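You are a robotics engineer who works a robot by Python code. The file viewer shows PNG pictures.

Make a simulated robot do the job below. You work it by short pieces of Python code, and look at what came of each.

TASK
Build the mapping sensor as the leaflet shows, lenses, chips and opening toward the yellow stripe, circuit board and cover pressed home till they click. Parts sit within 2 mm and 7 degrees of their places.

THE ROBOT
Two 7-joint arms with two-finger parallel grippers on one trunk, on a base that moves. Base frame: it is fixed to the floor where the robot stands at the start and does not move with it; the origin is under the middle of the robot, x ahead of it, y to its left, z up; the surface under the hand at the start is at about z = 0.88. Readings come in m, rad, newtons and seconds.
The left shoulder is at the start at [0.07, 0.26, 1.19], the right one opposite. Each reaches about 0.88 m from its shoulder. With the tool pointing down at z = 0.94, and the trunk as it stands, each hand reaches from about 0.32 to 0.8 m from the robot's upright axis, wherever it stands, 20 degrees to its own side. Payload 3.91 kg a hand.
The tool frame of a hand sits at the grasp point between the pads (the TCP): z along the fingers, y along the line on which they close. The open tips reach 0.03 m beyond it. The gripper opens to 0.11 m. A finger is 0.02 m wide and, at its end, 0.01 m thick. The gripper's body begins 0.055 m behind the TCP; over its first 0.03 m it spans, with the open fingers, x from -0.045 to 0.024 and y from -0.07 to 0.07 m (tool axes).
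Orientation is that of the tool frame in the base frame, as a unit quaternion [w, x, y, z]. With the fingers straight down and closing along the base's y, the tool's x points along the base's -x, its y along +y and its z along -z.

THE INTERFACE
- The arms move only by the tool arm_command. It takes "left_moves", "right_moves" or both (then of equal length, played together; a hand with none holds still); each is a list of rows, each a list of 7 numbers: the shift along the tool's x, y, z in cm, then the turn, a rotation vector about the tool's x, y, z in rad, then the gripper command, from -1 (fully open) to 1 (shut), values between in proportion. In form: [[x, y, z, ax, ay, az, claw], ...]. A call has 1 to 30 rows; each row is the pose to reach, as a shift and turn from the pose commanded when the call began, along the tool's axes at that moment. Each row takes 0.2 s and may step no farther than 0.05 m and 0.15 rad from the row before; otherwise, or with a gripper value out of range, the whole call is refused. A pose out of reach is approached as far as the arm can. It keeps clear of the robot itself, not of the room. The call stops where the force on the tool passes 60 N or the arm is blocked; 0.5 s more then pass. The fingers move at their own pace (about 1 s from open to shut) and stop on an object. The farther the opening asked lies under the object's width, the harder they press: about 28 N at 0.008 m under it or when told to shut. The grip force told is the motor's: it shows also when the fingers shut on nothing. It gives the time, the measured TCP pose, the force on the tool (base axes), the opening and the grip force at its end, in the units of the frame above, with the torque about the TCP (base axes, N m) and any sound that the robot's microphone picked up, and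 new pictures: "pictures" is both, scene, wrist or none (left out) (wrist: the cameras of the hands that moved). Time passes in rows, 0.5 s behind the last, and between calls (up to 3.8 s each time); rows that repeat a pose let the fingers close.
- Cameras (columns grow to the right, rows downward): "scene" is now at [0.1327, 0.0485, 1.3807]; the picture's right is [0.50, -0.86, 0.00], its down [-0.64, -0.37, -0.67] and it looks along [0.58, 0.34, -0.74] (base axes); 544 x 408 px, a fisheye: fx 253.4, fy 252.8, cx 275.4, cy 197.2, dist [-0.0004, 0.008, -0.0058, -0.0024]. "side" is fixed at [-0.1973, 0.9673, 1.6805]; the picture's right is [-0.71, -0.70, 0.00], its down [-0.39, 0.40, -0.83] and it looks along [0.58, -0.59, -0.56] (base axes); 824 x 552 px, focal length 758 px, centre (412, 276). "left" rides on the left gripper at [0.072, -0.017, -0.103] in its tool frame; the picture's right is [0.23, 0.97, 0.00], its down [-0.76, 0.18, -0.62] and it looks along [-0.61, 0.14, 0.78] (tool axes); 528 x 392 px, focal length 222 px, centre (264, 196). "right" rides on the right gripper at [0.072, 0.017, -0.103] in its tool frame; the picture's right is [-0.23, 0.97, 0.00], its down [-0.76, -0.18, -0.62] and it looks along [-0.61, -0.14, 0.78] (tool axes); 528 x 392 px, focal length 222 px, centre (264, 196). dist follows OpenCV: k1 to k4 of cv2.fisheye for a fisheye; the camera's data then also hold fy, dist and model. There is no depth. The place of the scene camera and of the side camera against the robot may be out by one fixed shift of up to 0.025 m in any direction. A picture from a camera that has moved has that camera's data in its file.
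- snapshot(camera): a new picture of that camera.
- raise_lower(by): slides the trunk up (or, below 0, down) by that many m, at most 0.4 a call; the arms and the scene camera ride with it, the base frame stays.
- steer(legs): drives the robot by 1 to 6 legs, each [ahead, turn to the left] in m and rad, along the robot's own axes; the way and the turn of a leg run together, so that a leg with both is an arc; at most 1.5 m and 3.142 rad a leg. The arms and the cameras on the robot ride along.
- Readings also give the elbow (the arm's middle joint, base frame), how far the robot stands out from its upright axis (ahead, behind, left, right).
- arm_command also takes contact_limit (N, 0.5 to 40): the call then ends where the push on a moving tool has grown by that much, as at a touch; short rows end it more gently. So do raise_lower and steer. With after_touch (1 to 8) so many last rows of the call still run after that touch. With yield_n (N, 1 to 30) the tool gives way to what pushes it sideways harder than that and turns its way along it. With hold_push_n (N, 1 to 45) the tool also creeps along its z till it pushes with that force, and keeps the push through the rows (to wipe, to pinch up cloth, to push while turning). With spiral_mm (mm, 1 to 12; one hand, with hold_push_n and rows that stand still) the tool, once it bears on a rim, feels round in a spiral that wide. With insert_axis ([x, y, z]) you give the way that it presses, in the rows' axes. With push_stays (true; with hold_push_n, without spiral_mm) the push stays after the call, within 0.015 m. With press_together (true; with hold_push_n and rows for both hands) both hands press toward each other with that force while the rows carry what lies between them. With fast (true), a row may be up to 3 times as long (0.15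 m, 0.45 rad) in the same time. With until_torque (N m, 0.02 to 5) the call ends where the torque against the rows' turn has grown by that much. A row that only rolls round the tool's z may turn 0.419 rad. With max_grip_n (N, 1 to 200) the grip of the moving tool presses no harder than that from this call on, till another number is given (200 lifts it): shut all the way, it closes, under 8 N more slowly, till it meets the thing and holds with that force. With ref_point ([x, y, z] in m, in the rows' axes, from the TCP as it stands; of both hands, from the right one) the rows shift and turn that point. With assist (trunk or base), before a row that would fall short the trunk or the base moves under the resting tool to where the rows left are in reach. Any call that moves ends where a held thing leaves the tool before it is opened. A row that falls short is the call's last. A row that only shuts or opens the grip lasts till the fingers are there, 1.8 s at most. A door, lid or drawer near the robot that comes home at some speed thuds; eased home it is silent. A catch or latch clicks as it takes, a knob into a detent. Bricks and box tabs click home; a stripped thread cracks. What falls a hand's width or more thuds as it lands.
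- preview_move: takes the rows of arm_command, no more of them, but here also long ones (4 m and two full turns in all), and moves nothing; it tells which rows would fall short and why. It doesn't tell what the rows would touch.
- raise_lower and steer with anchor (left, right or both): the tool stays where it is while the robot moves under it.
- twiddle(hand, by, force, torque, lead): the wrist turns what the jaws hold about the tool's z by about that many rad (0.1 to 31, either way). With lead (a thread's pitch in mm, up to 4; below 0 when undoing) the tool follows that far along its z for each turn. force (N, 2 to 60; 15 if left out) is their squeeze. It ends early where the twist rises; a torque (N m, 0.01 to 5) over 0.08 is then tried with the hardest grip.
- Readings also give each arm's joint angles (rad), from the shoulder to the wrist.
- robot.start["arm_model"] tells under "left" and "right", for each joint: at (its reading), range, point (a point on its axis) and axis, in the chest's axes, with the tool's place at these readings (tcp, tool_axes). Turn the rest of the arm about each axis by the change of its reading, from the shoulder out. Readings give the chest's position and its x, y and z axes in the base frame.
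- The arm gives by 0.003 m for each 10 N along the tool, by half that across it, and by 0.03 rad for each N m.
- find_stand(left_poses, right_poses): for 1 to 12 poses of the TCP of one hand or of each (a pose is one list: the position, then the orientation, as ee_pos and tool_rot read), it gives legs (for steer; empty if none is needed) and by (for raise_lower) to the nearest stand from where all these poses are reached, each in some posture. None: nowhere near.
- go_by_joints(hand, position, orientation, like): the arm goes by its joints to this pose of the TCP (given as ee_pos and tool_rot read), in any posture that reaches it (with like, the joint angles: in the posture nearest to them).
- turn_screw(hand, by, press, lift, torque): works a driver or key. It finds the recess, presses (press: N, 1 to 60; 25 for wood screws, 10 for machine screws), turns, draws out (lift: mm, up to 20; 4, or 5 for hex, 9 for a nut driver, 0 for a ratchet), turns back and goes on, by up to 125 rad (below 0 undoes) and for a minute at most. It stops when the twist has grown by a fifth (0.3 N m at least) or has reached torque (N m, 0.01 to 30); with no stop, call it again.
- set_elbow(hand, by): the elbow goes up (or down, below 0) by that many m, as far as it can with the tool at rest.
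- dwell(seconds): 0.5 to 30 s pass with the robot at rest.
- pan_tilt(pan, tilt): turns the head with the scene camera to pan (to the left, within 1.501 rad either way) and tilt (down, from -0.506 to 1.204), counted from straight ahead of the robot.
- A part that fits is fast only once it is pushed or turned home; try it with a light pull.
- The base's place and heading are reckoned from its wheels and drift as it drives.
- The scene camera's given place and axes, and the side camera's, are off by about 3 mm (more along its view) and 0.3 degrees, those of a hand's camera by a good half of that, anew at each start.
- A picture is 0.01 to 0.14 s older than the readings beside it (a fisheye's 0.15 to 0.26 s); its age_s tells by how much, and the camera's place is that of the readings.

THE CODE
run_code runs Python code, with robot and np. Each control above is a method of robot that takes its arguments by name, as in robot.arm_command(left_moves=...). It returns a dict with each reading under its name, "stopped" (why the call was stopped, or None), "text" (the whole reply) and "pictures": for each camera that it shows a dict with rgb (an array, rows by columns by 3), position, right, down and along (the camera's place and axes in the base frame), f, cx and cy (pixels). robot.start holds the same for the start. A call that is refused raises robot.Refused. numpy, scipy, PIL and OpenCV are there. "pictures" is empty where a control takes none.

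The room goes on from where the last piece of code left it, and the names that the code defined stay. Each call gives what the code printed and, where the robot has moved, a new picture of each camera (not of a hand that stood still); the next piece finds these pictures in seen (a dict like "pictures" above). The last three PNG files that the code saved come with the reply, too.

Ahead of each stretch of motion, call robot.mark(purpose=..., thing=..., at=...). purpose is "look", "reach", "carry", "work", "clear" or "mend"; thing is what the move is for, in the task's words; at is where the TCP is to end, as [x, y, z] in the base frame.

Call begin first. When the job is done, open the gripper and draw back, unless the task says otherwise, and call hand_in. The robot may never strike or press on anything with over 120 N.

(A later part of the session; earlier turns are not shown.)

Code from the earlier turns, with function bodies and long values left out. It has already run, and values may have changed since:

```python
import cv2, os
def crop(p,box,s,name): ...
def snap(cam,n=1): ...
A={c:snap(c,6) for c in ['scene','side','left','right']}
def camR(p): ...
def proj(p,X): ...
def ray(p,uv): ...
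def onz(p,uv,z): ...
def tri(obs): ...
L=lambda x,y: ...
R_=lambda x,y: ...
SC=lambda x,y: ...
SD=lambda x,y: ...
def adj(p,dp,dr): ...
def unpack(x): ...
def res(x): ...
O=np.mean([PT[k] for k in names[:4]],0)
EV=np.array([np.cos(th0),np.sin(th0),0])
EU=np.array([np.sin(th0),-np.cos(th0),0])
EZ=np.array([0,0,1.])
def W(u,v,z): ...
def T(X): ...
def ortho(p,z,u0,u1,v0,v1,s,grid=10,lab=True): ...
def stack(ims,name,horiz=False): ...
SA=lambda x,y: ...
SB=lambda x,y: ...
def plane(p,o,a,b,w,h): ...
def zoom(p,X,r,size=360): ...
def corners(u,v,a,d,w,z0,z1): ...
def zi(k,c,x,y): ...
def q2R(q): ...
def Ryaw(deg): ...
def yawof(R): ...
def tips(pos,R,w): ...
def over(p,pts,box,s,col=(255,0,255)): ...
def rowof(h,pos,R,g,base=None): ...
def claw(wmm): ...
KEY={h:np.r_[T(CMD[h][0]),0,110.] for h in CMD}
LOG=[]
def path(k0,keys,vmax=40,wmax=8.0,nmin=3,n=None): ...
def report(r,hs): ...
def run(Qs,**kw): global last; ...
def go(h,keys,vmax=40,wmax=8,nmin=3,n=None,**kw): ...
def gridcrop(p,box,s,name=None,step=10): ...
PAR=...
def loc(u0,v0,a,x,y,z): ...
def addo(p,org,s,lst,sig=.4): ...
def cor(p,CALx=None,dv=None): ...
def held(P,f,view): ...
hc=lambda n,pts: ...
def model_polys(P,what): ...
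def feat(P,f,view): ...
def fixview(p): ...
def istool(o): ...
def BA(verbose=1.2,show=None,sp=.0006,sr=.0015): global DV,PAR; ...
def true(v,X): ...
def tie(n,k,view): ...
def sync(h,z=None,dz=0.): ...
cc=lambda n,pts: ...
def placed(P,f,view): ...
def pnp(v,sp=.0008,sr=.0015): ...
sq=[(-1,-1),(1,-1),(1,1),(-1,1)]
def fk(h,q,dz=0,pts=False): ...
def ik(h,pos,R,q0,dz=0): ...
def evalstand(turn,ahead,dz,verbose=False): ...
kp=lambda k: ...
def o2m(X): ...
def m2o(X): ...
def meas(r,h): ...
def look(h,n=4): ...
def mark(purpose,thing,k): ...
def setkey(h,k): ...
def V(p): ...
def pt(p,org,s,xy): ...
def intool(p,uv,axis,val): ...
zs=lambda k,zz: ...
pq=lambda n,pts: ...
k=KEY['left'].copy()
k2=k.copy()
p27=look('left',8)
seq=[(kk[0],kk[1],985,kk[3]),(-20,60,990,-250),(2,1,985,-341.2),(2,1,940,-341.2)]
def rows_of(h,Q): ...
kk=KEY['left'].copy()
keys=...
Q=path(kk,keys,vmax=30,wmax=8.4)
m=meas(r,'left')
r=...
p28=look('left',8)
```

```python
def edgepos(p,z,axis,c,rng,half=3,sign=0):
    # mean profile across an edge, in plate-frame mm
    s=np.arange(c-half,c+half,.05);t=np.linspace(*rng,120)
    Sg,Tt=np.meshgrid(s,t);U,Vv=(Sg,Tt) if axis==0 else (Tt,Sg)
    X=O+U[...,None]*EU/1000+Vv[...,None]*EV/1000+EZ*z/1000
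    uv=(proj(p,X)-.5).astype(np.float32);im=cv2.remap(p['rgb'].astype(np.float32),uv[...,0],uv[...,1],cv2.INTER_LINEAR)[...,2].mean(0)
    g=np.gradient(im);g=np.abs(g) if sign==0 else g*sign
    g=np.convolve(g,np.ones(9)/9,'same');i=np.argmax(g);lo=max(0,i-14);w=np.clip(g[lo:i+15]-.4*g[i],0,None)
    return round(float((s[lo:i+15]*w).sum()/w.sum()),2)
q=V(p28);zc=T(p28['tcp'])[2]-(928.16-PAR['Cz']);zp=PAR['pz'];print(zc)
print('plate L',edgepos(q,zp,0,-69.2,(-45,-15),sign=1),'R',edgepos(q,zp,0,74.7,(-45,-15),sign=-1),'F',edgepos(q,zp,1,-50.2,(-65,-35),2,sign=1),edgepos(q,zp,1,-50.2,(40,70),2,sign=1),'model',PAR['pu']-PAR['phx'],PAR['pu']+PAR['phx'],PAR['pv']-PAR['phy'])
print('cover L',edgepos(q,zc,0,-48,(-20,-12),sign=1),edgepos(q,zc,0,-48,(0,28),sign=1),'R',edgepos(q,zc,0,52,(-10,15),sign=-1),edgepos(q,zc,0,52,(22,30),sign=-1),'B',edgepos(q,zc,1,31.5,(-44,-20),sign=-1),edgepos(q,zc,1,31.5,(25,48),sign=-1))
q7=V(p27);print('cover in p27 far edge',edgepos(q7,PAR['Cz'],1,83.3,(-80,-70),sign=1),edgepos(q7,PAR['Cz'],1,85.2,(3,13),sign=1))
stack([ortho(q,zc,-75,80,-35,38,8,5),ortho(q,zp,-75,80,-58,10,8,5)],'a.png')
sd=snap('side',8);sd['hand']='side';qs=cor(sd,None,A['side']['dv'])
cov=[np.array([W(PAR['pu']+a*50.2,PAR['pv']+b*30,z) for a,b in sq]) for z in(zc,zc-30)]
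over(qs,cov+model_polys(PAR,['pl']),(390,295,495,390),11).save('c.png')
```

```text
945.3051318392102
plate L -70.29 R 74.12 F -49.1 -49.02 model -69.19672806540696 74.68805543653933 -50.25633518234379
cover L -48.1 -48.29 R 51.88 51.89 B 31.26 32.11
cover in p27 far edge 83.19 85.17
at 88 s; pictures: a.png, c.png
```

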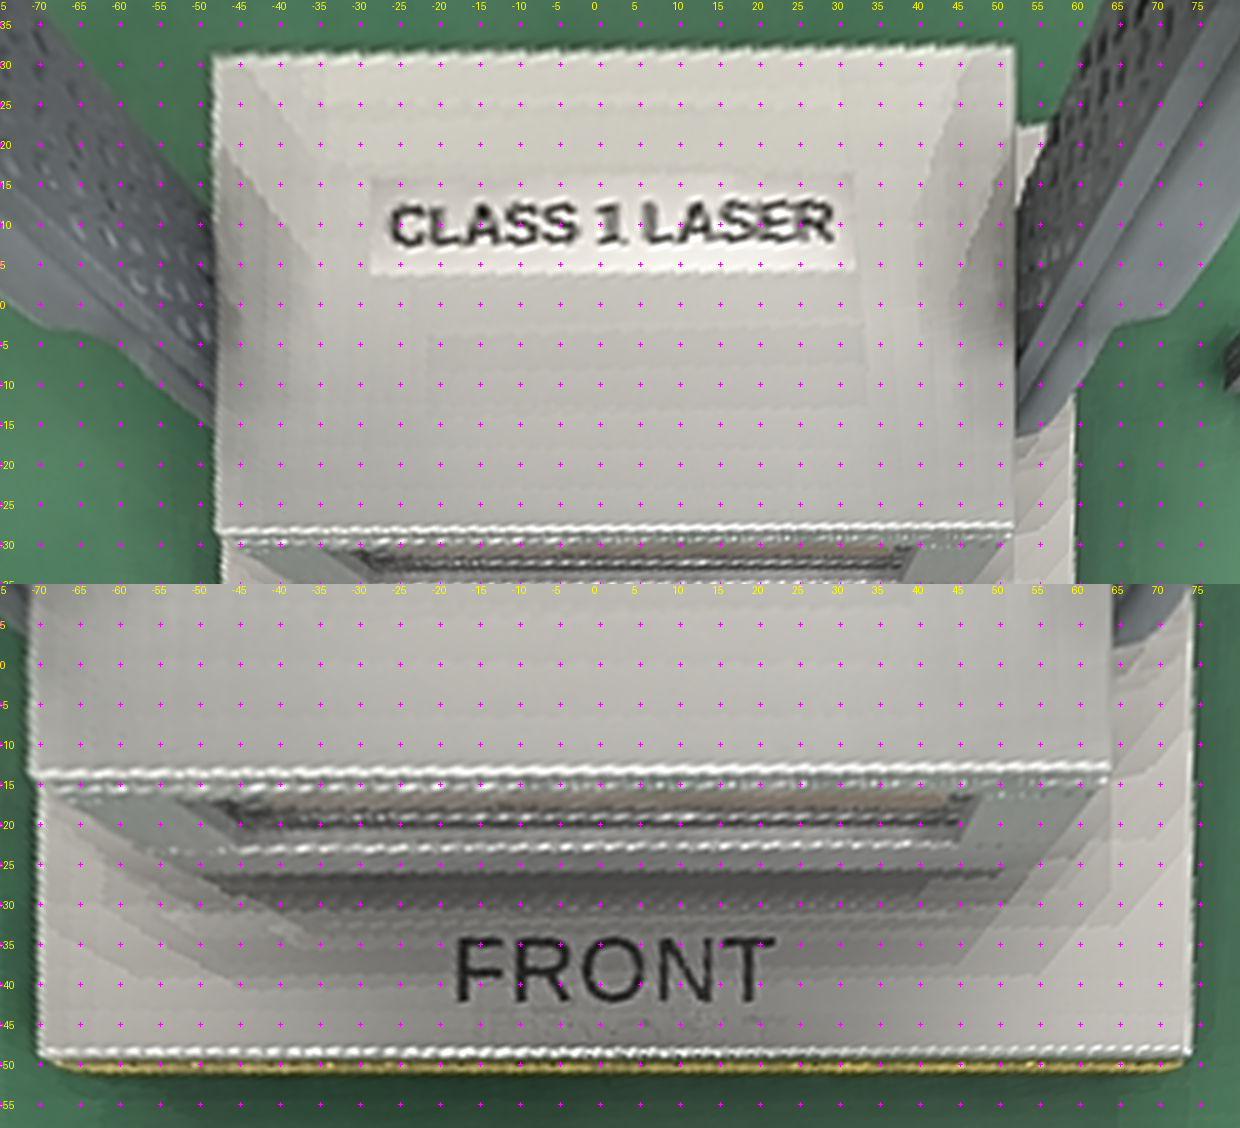

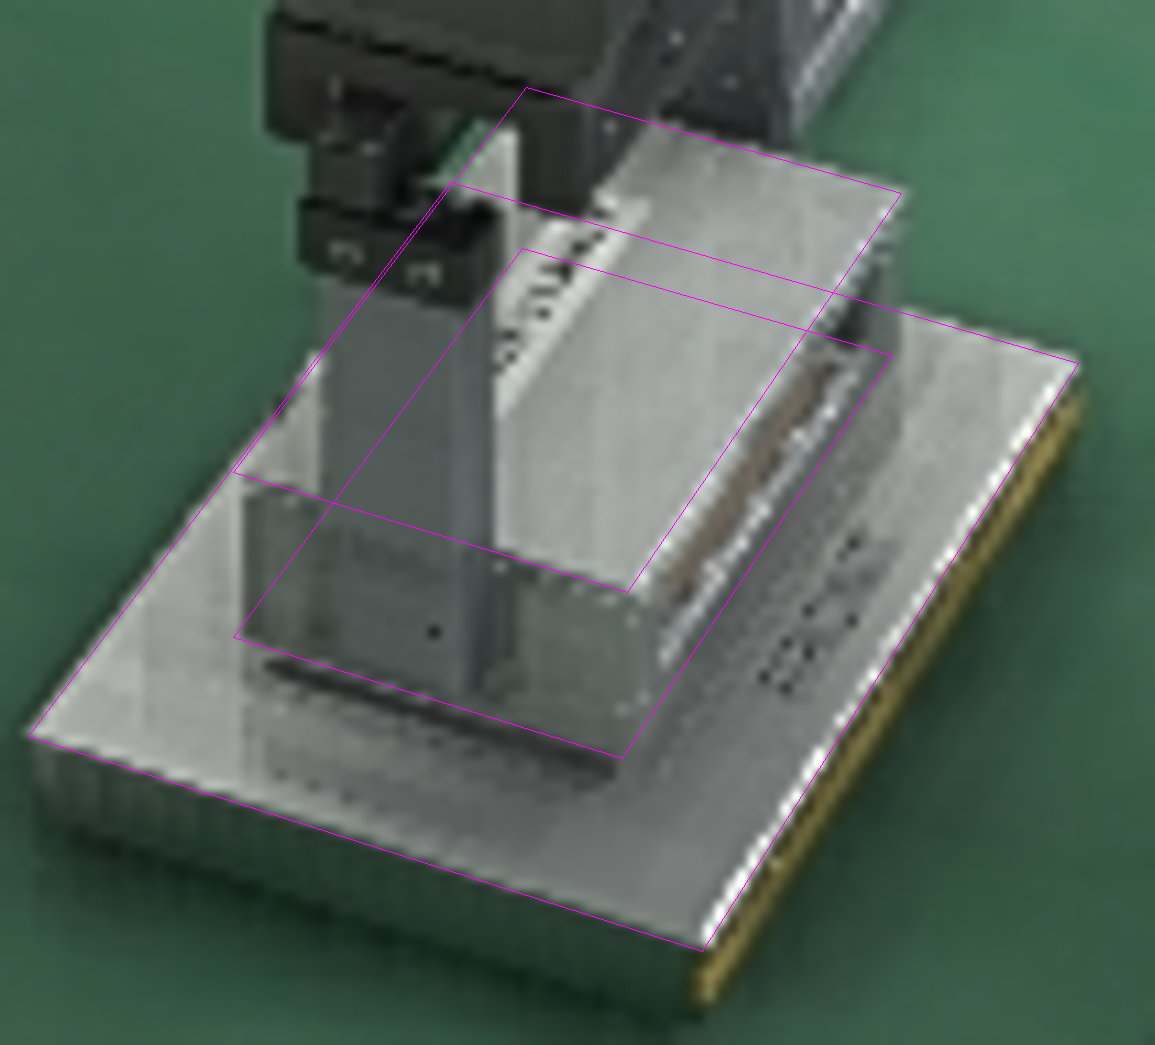

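```python
k=KEY['left'].copy();k[0]+=.1;k[1]+=1.05
Q=zs(k,(-.3,-1.2,-2.4,-3.6,-4.8,-6,-7.2,-8.4,-9.6,-10.6,-11.4))
rows=rows_of('left',Q)
for r_ in rows:r_[3:6]=[float(x) for x in np.radians([-.45,.3,.2])]
mark('work','cover',Q[-1])
r=robot.arm_command(left_moves=rows,contact_limit=8);last=r;LOG.append(r);setkey('left',Q[-1]);report(r,['left'])
p29=look('left',8);gridcrop(p29,(100,10,460,250),3.8,'a.png')
gridcrop(snap('side',6),(390,295,495,390),11,'c.png')
```

```text
left t 91.2 cmd [   2.6    2.6  941.1 -341.1   85. ] meas [   3.68    4.62  946.1  -341.48] tilt(u,v) deg [-0.26 -0.19] F [-1.9 -2.1 -3.8] M [-0.06 -0.78  0.42] w 0.0996 gf 27.7 j [-0.543, 2.135, 0.134, 2.274, -0.913, 0.084, -2.941]
STOPPED stopped in row 11 (left hand): the force on the tool changed by as much as was asked; the commanded pose now lies on the row's line, as far along as the tool got
  > left joints allow a turn about the tool's z of: [0.0, -5.934]
  > heard: snap
  > stopped in row 11 (left hand): the force on the tool changed by as much as was asked; the commanded pose now lies on the row's line, as far along as the tool got
camera-derived tcp [  2.83   2.17 946.17] 18.57 minus cmd [ 0.23 -0.38  5.07] tilt [-0.07 -0.12]
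at 91 s; pictures: scene, left, side, a.png, c.png
```

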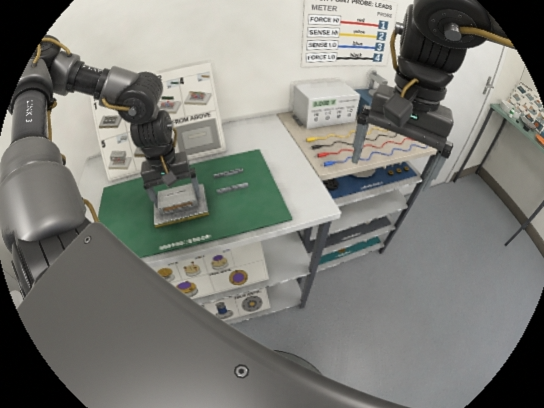

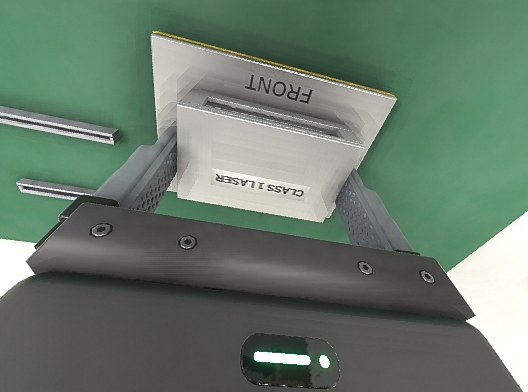

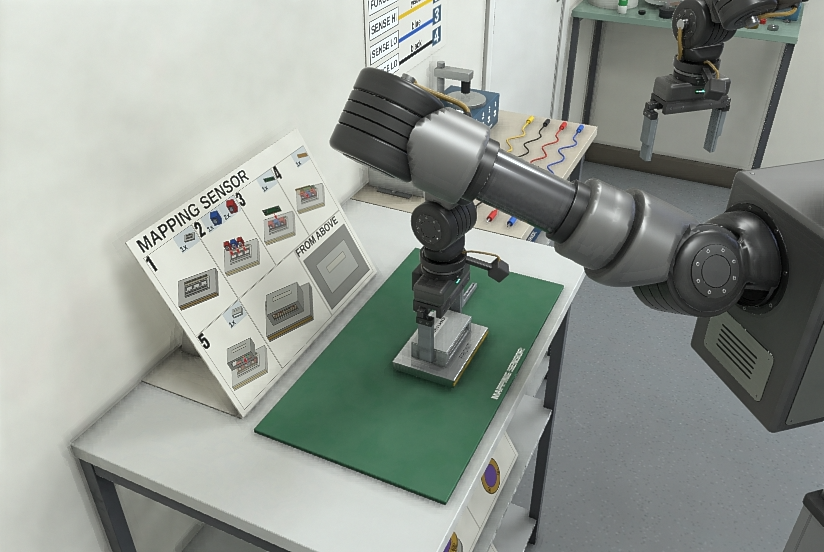

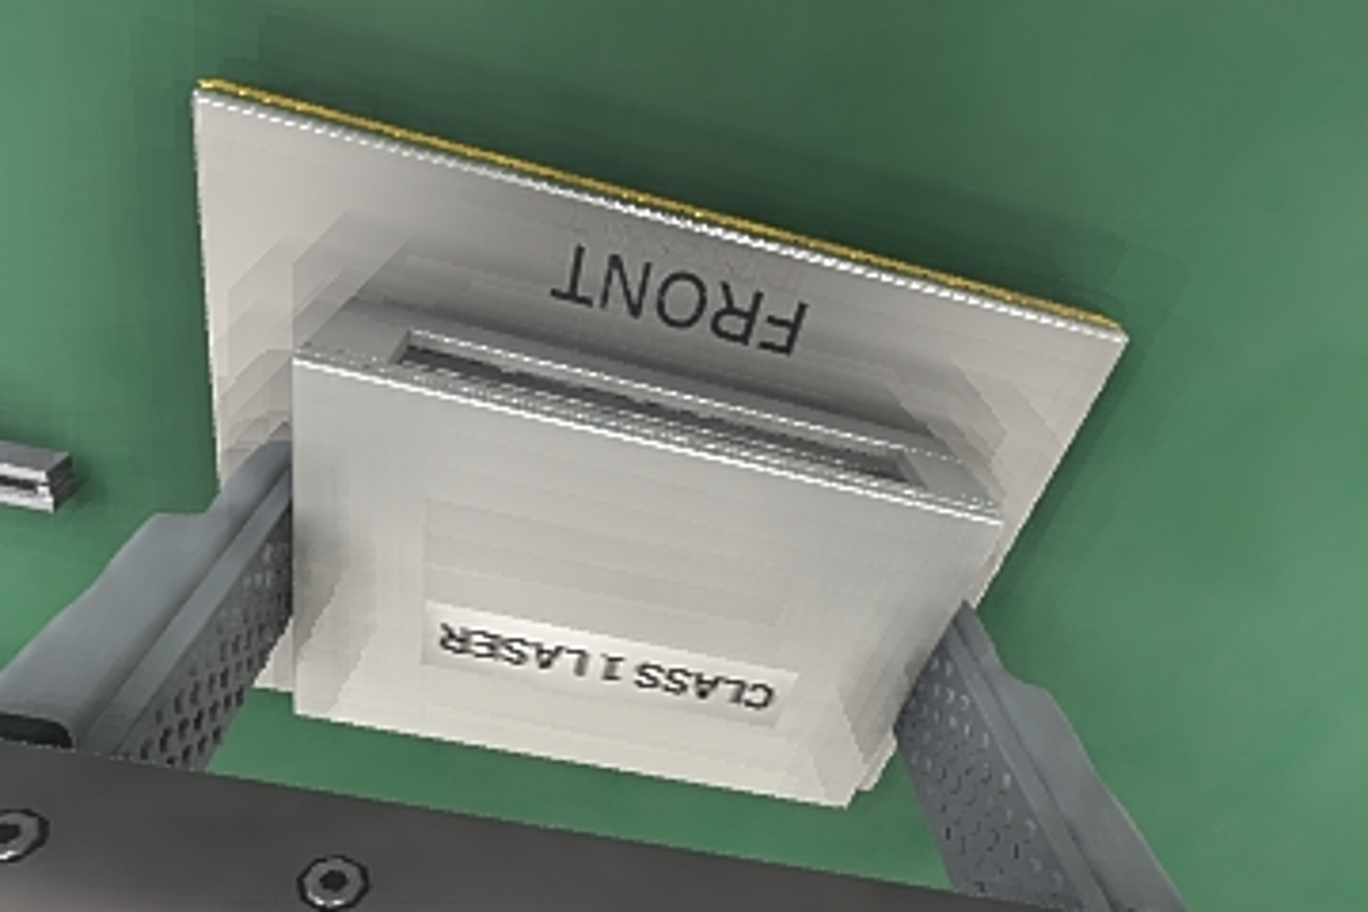

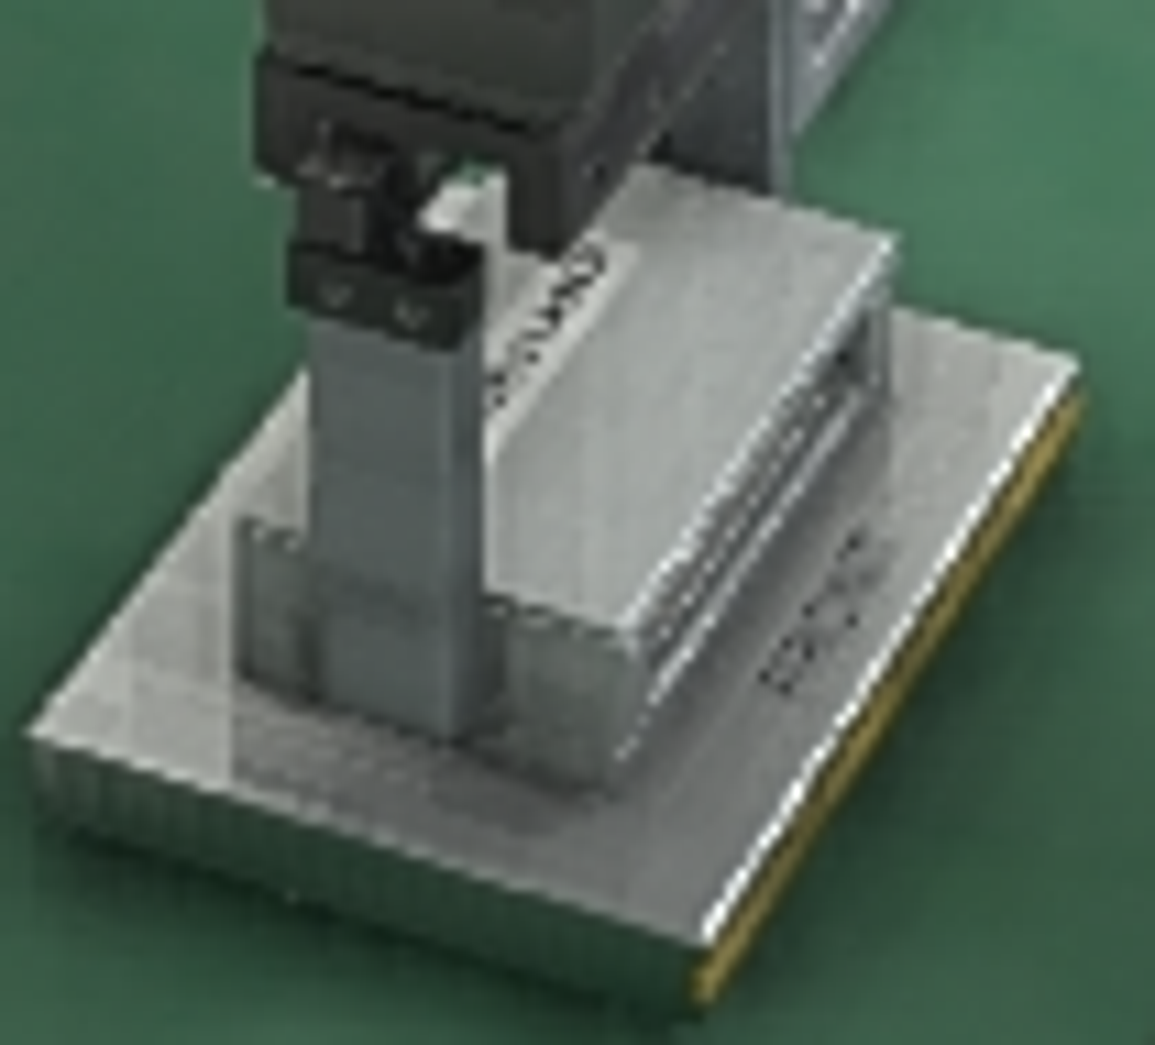

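```python
sync('left',944.0)
k=KEY['left'].copy();mark('work','cover',k)
Q=zs(k,(-1.2,-2.6,-4,-5,-5.5,-5.5,-5.5));rows=rows_of('left',Q)
for r_ in rows:r_[3:6]=[float(x) for x in np.radians([.3,-.1,-.25])]
r=robot.arm_command(left_moves=rows);last=r;LOG.append(r);setkey('left',Q[-1]);report(r,['left'])
r=run({'left':zs(k,(-3.5,-1.8,-.8,-.2,.2,.2,.2))})
p30=look('left',6)
q=V(p30);stack([ortho(q,PAR['pz']+30,-75,80,-35,38,8,5),ortho(q,PAR['pz'],-75,80,-58,58,8,5)],'a.png')
```

```text
left t 92.8 cmd [   2.6    2.6  938.5 -341.1   85. ] meas [   3.71    4.71  946.   -341.61] tilt(u,v) deg [-0.13 -0.09] F [-1.9  3.1 12.6] M [-0.09 -0.04 -0.42] w 0.0996 gf 28.2 j [-0.545, 2.131, 0.134, 2.271, -0.913, 0.084, -2.946]
  > left joints allow a turn about the tool's z of: [0.0, -5.934]
left t 94.3 cmd [   2.6    2.6  944.2 -341.1   85. ] meas [   3.71    4.71  946.   -341.61] tilt(u,v) deg [-0.13 -0.09] F [-0.7  1.5 -4.5] M [ 0.01  0.29 -0.28] w 0.0996 gf 28.2 j [-0.539, 2.133, 0.133, 2.278, -0.913, 0.082, -2.941]
  > left joints allow a turn about the tool's z of: [0.0, -5.934]
camera-derived tcp [  2.93   2.22 946.12] 18.53 minus cmd [ 0.33 -0.33  1.92] tilt [-0.1  -0.09]
at 94 s; pictures: scene, side, a.png
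```

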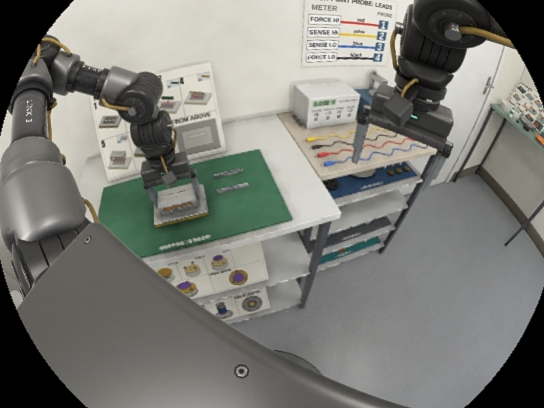

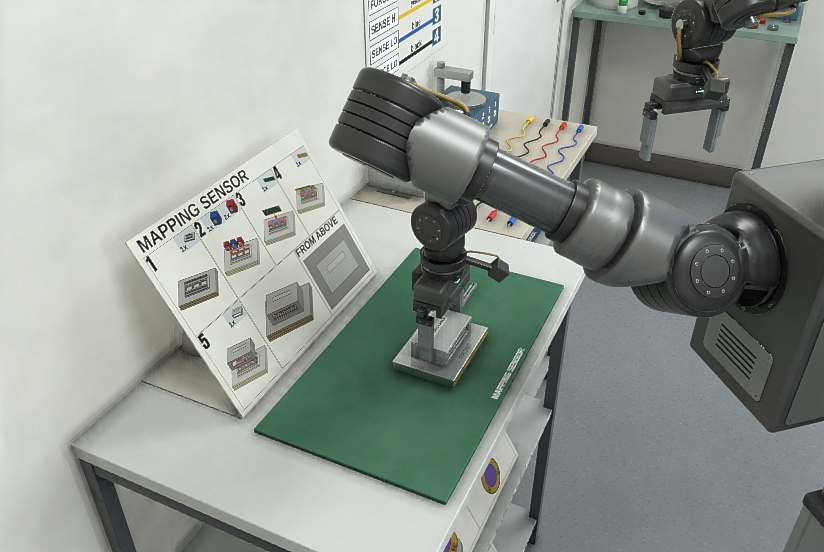

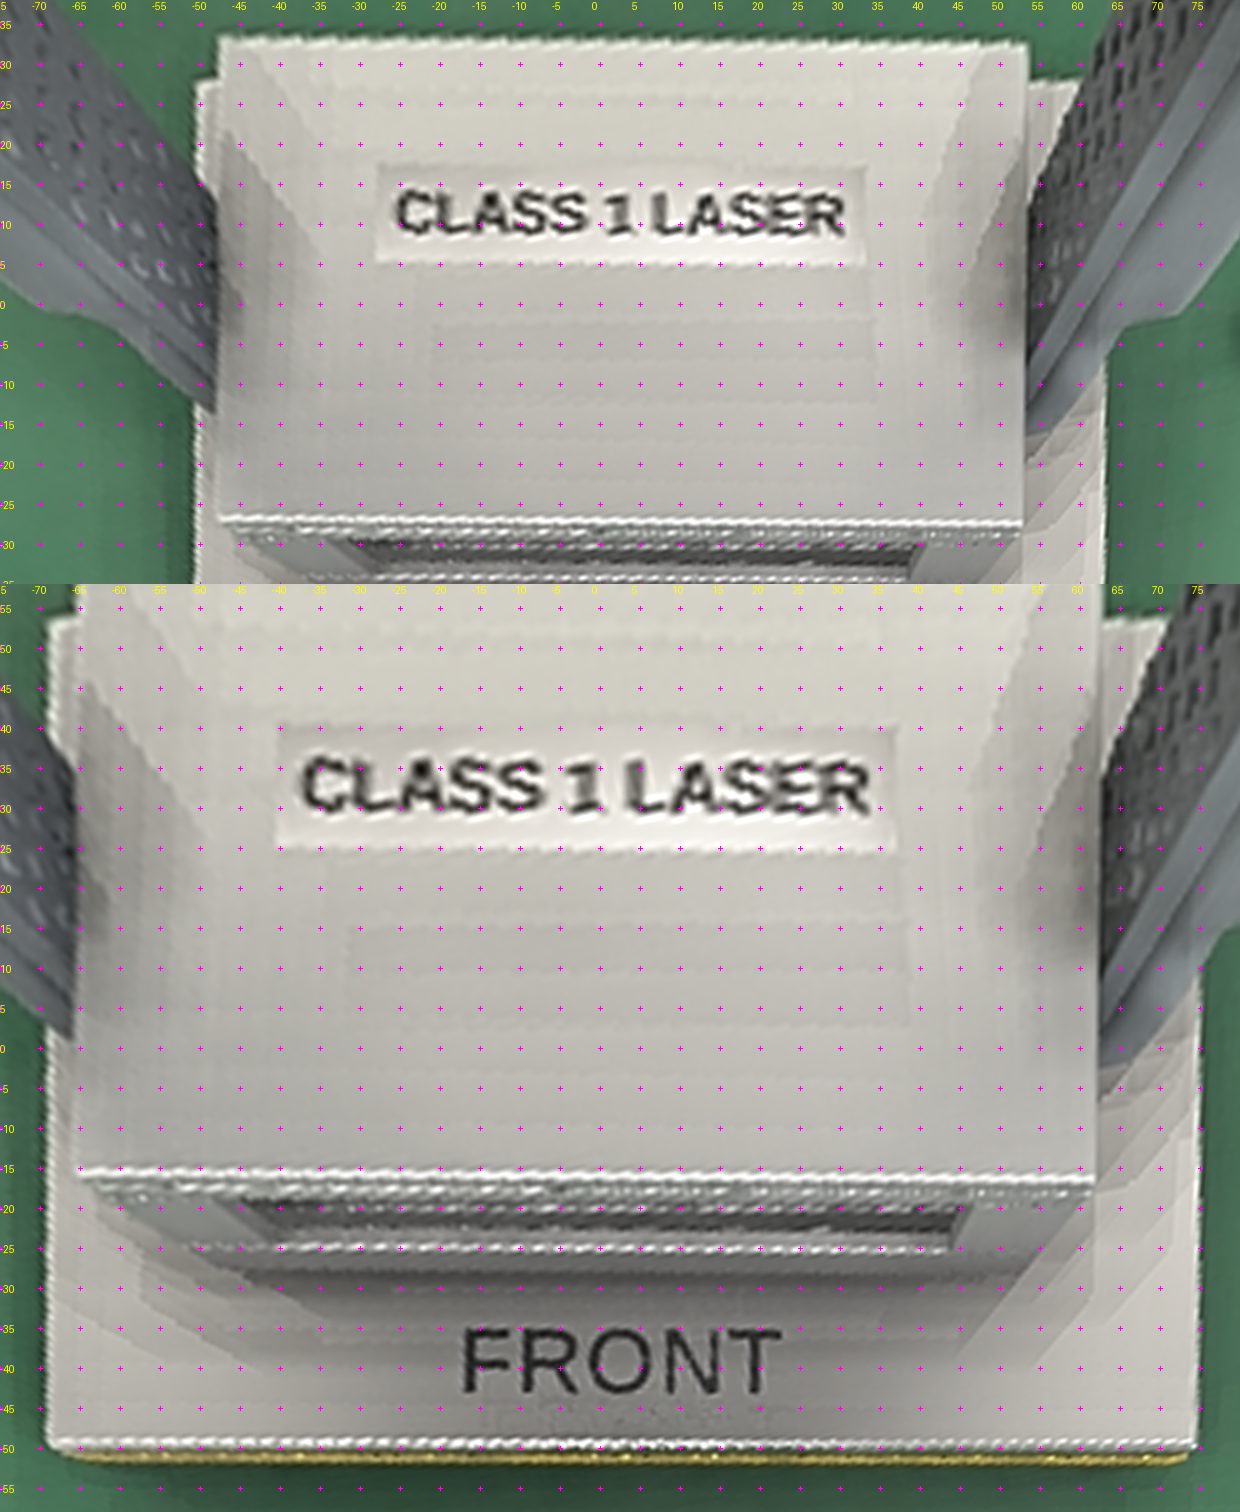

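```python
k=KEY['left'].copy();k[2]-=.7;k[4]=110
mark('clear','cover',(-25,0,1070))
r=run({'left':np.array([k,k,k])})
r=go('left',[(k[0],k[1],985,k[3],110),(-25,0,1070,-330,110)],vmax=30)
p31=look('left',6);gridcrop(p31,(100,0,420,200),4,'a.png')
sd=snap('side',8);sd['hand']='side';qs=cor(sd,None,A['side']['dv'])
cov=[np.array([W(PAR['pu']+a*50.2,PAR['pv']+b*30,z) for a,b in sq]) for z in(PAR['pz'],PAR['pz']+30)]
over(qs,cov+model_polys(PAR,['pl']),(390,295,495,390),11).save('c.png')
gridcrop(snap('scene',6),(130,160,260,240),9,'b.png')
```

```text
left t 95.3 cmd [   2.6    2.6  943.5 -341.1  110. ] meas [   4.31    3.98  946.5  -341.14] tilt(u,v) deg [-0.13 -0.09] F [ 0.1 -0.1 -0.1] M [-0.   -0.01  0.01] w 0.1101 gf 0.0 j [-0.541, 2.135, 0.134, 2.274, -0.913, 0.086, -2.934]
  > left joints allow a turn about the tool's z of: [0.0, -5.934]
left t 97.4 cmd [ -25.    0. 1070. -330.  110.] meas [ -25.67    1.66 1071.1  -329.87] tilt(u,v) deg [-0.01 -0.11] F [ 0.2 -0.2  0. ] M [0.   0.   0.01] w 0.1101 gf 0.0 j [-0.051, 2.199, 0.031, 2.295, -1.103, 0.438, -2.81]
  > left joints allow a turn about the tool's z of: [0.175, -5.76]
camera-derived tcp [ -25.9    -1.78 1072.56] 30.13 minus cmd [-0.9  -1.78  2.56] tilt [ 0.03 -0.11]
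at 97 s; pictures: scene, left, side, a.png, c.png, b.png
```

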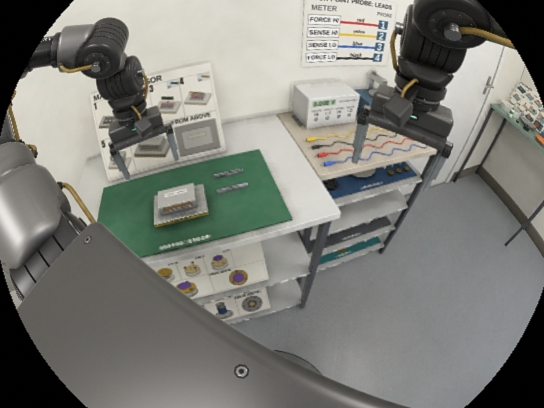

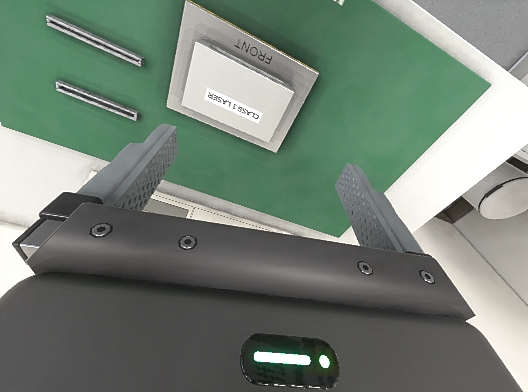

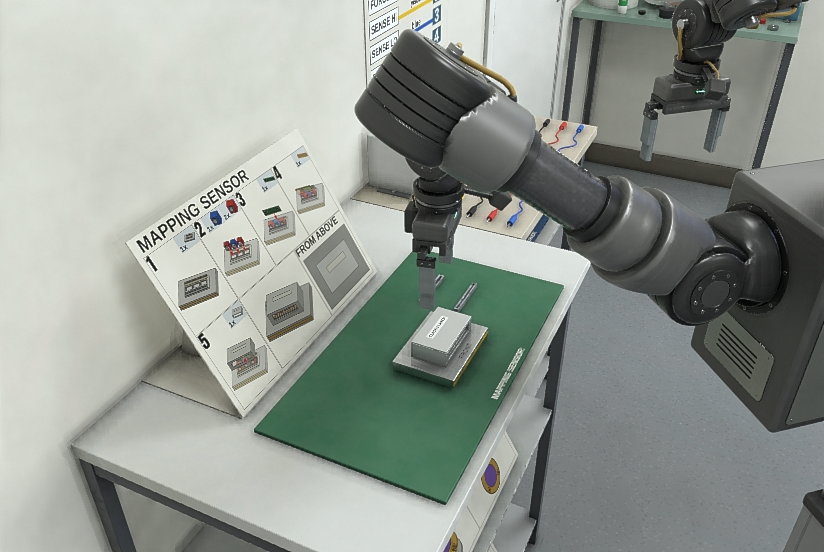

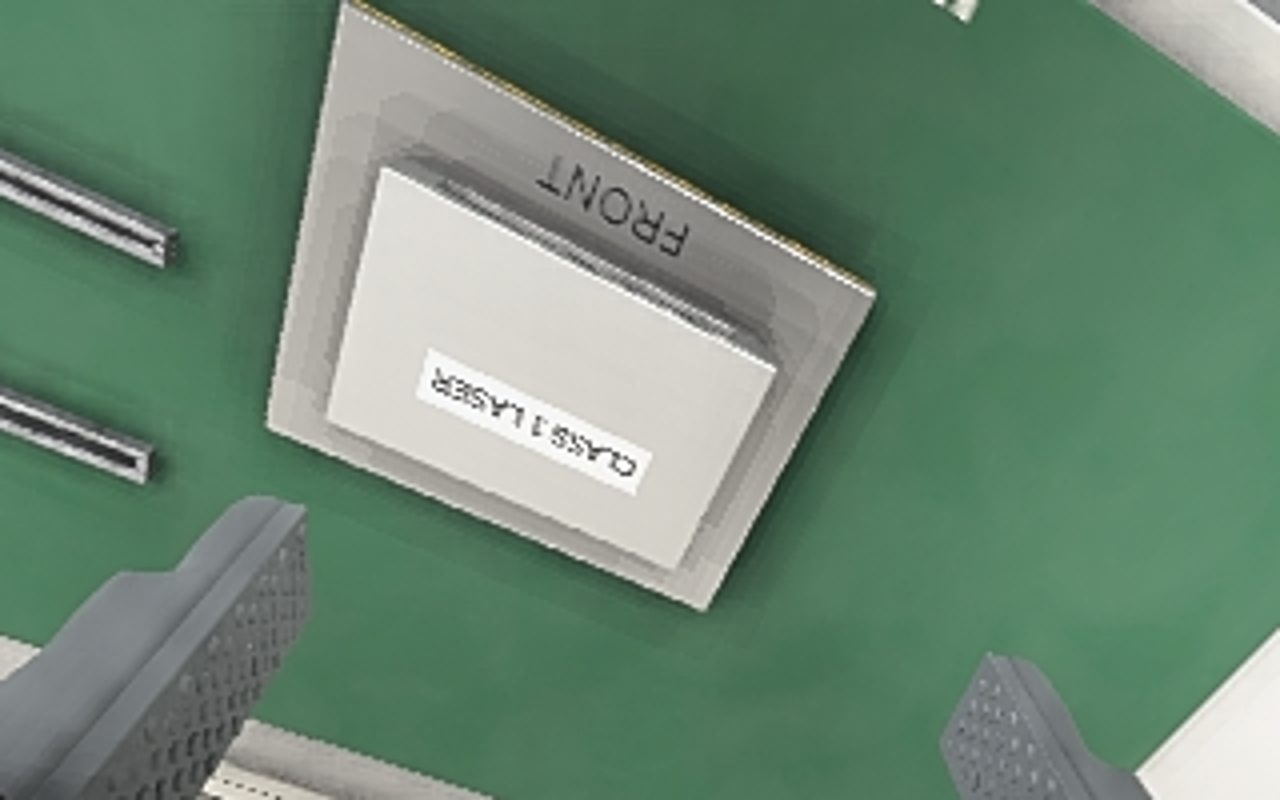

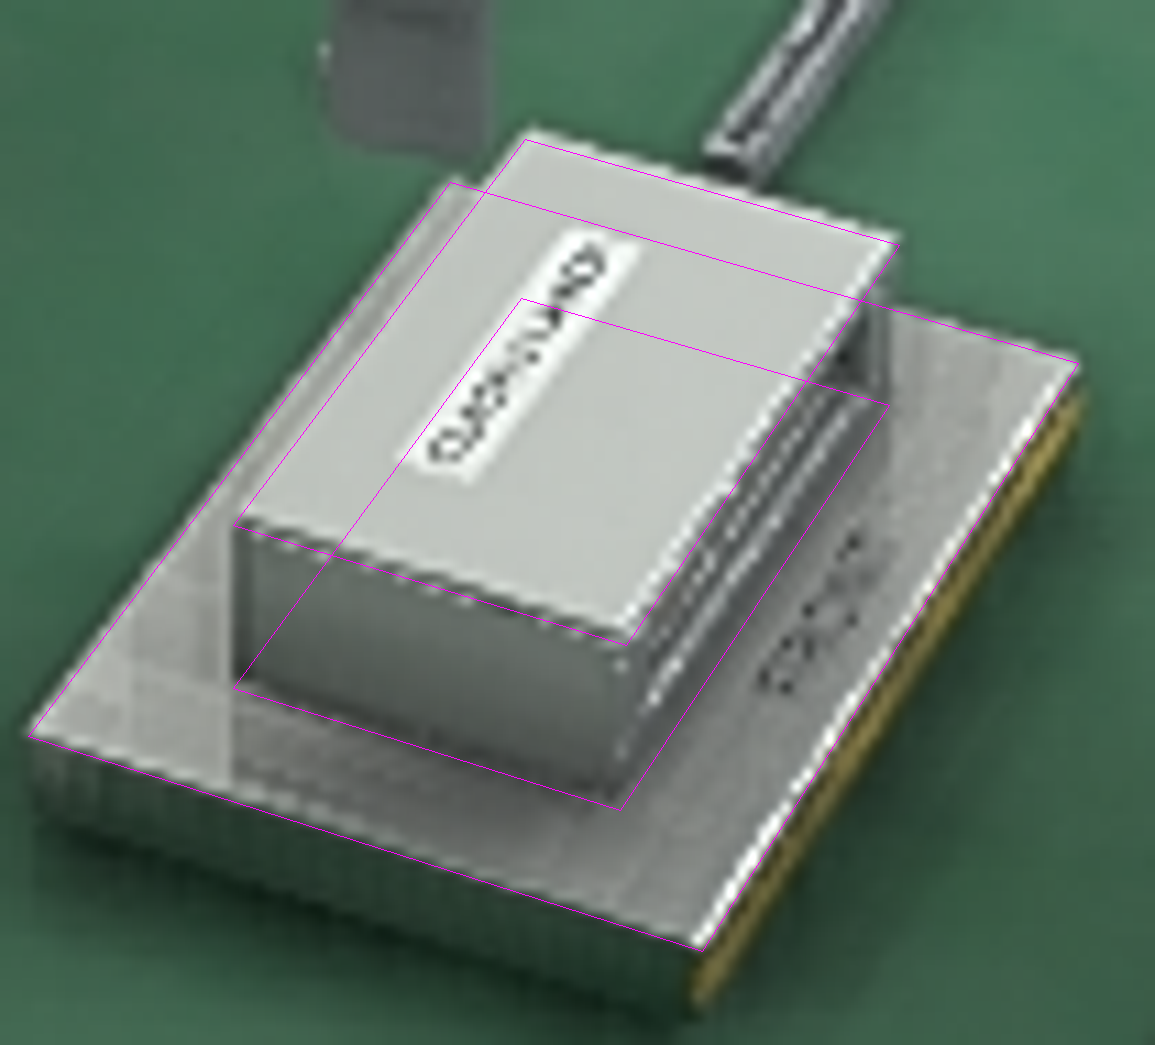

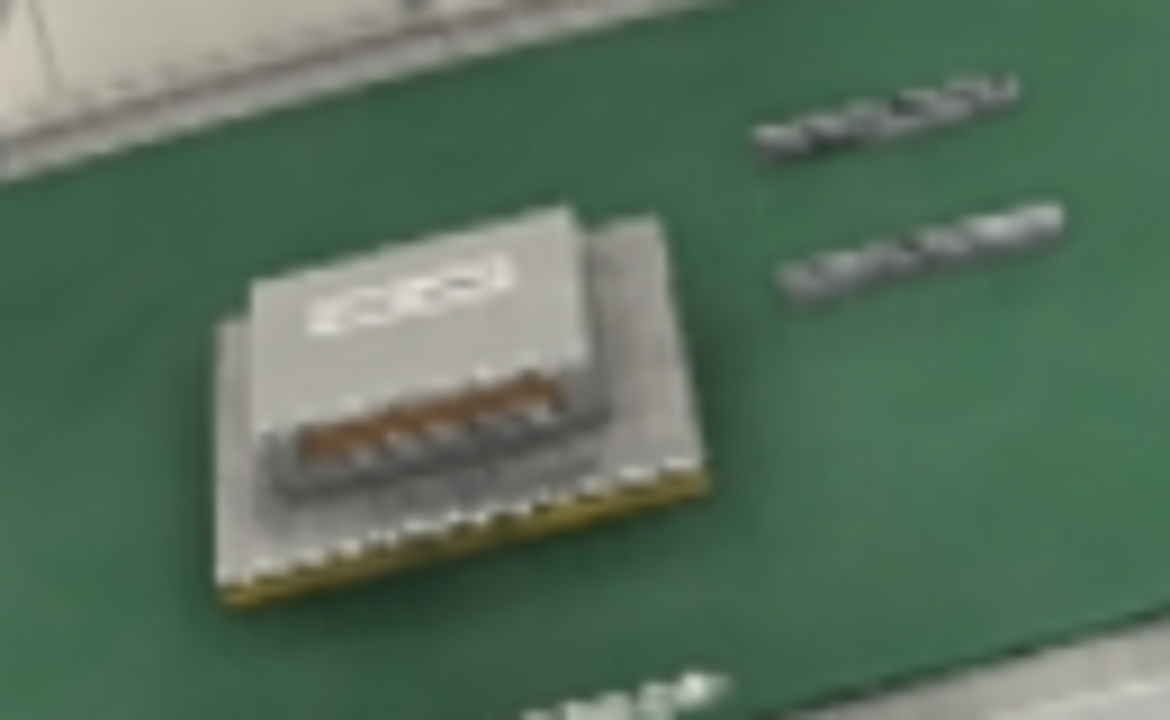

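```python
addo(p31,(100,0),4,[(('pl',1,1),(265,427)),(('pl',-1,1),(706,611)),(('pl',-1,-1),(877,292))],.4)
pnp(p31,sp=.0015)
for c,a,b in(((1,-1),(380,166),(901,238)),((-1,-1),(778,367),(624,638)),((1,1),(327,419),(528,129)),((-1,1),(675,570),(236,519))):
    X,e=tri([pt(p31,(100,0),4,a),(qs,np.array([390,295])+np.array(b)/11)])
    print(c,np.round(T(X)-[PAR['pu']+c[0]*50.2,PAR['pv']+c[1]*30,PAR['pz']+30],1),e)
```

```text
pnp [ 0.86  0.7  -0.5   0.16 -0.1  -0.37] rms 0.33 tcp [ -26.27   -0.71 1072.07]
(1, -1) [-0.5  0.   1.8] [array([-0. , -0.6]), array([-0.2, -0. ])]
(-1, -1) [0.1 0.3 1.2] [array([-0.,  0.]), array([0., 0.])]
(1, 1) [-1.1 -1.2  2.9] [array([-0.1,  0.3]), array([0.2, 0.1])]
(-1, 1) [ 0.3 -0.1  1. ] [array([ 0. , -0.1]), array([-0., -0.])]
at 97 s; pictures: none, as the robot has not moved
```

Request:
hand_in()

```text
Handed in.
```

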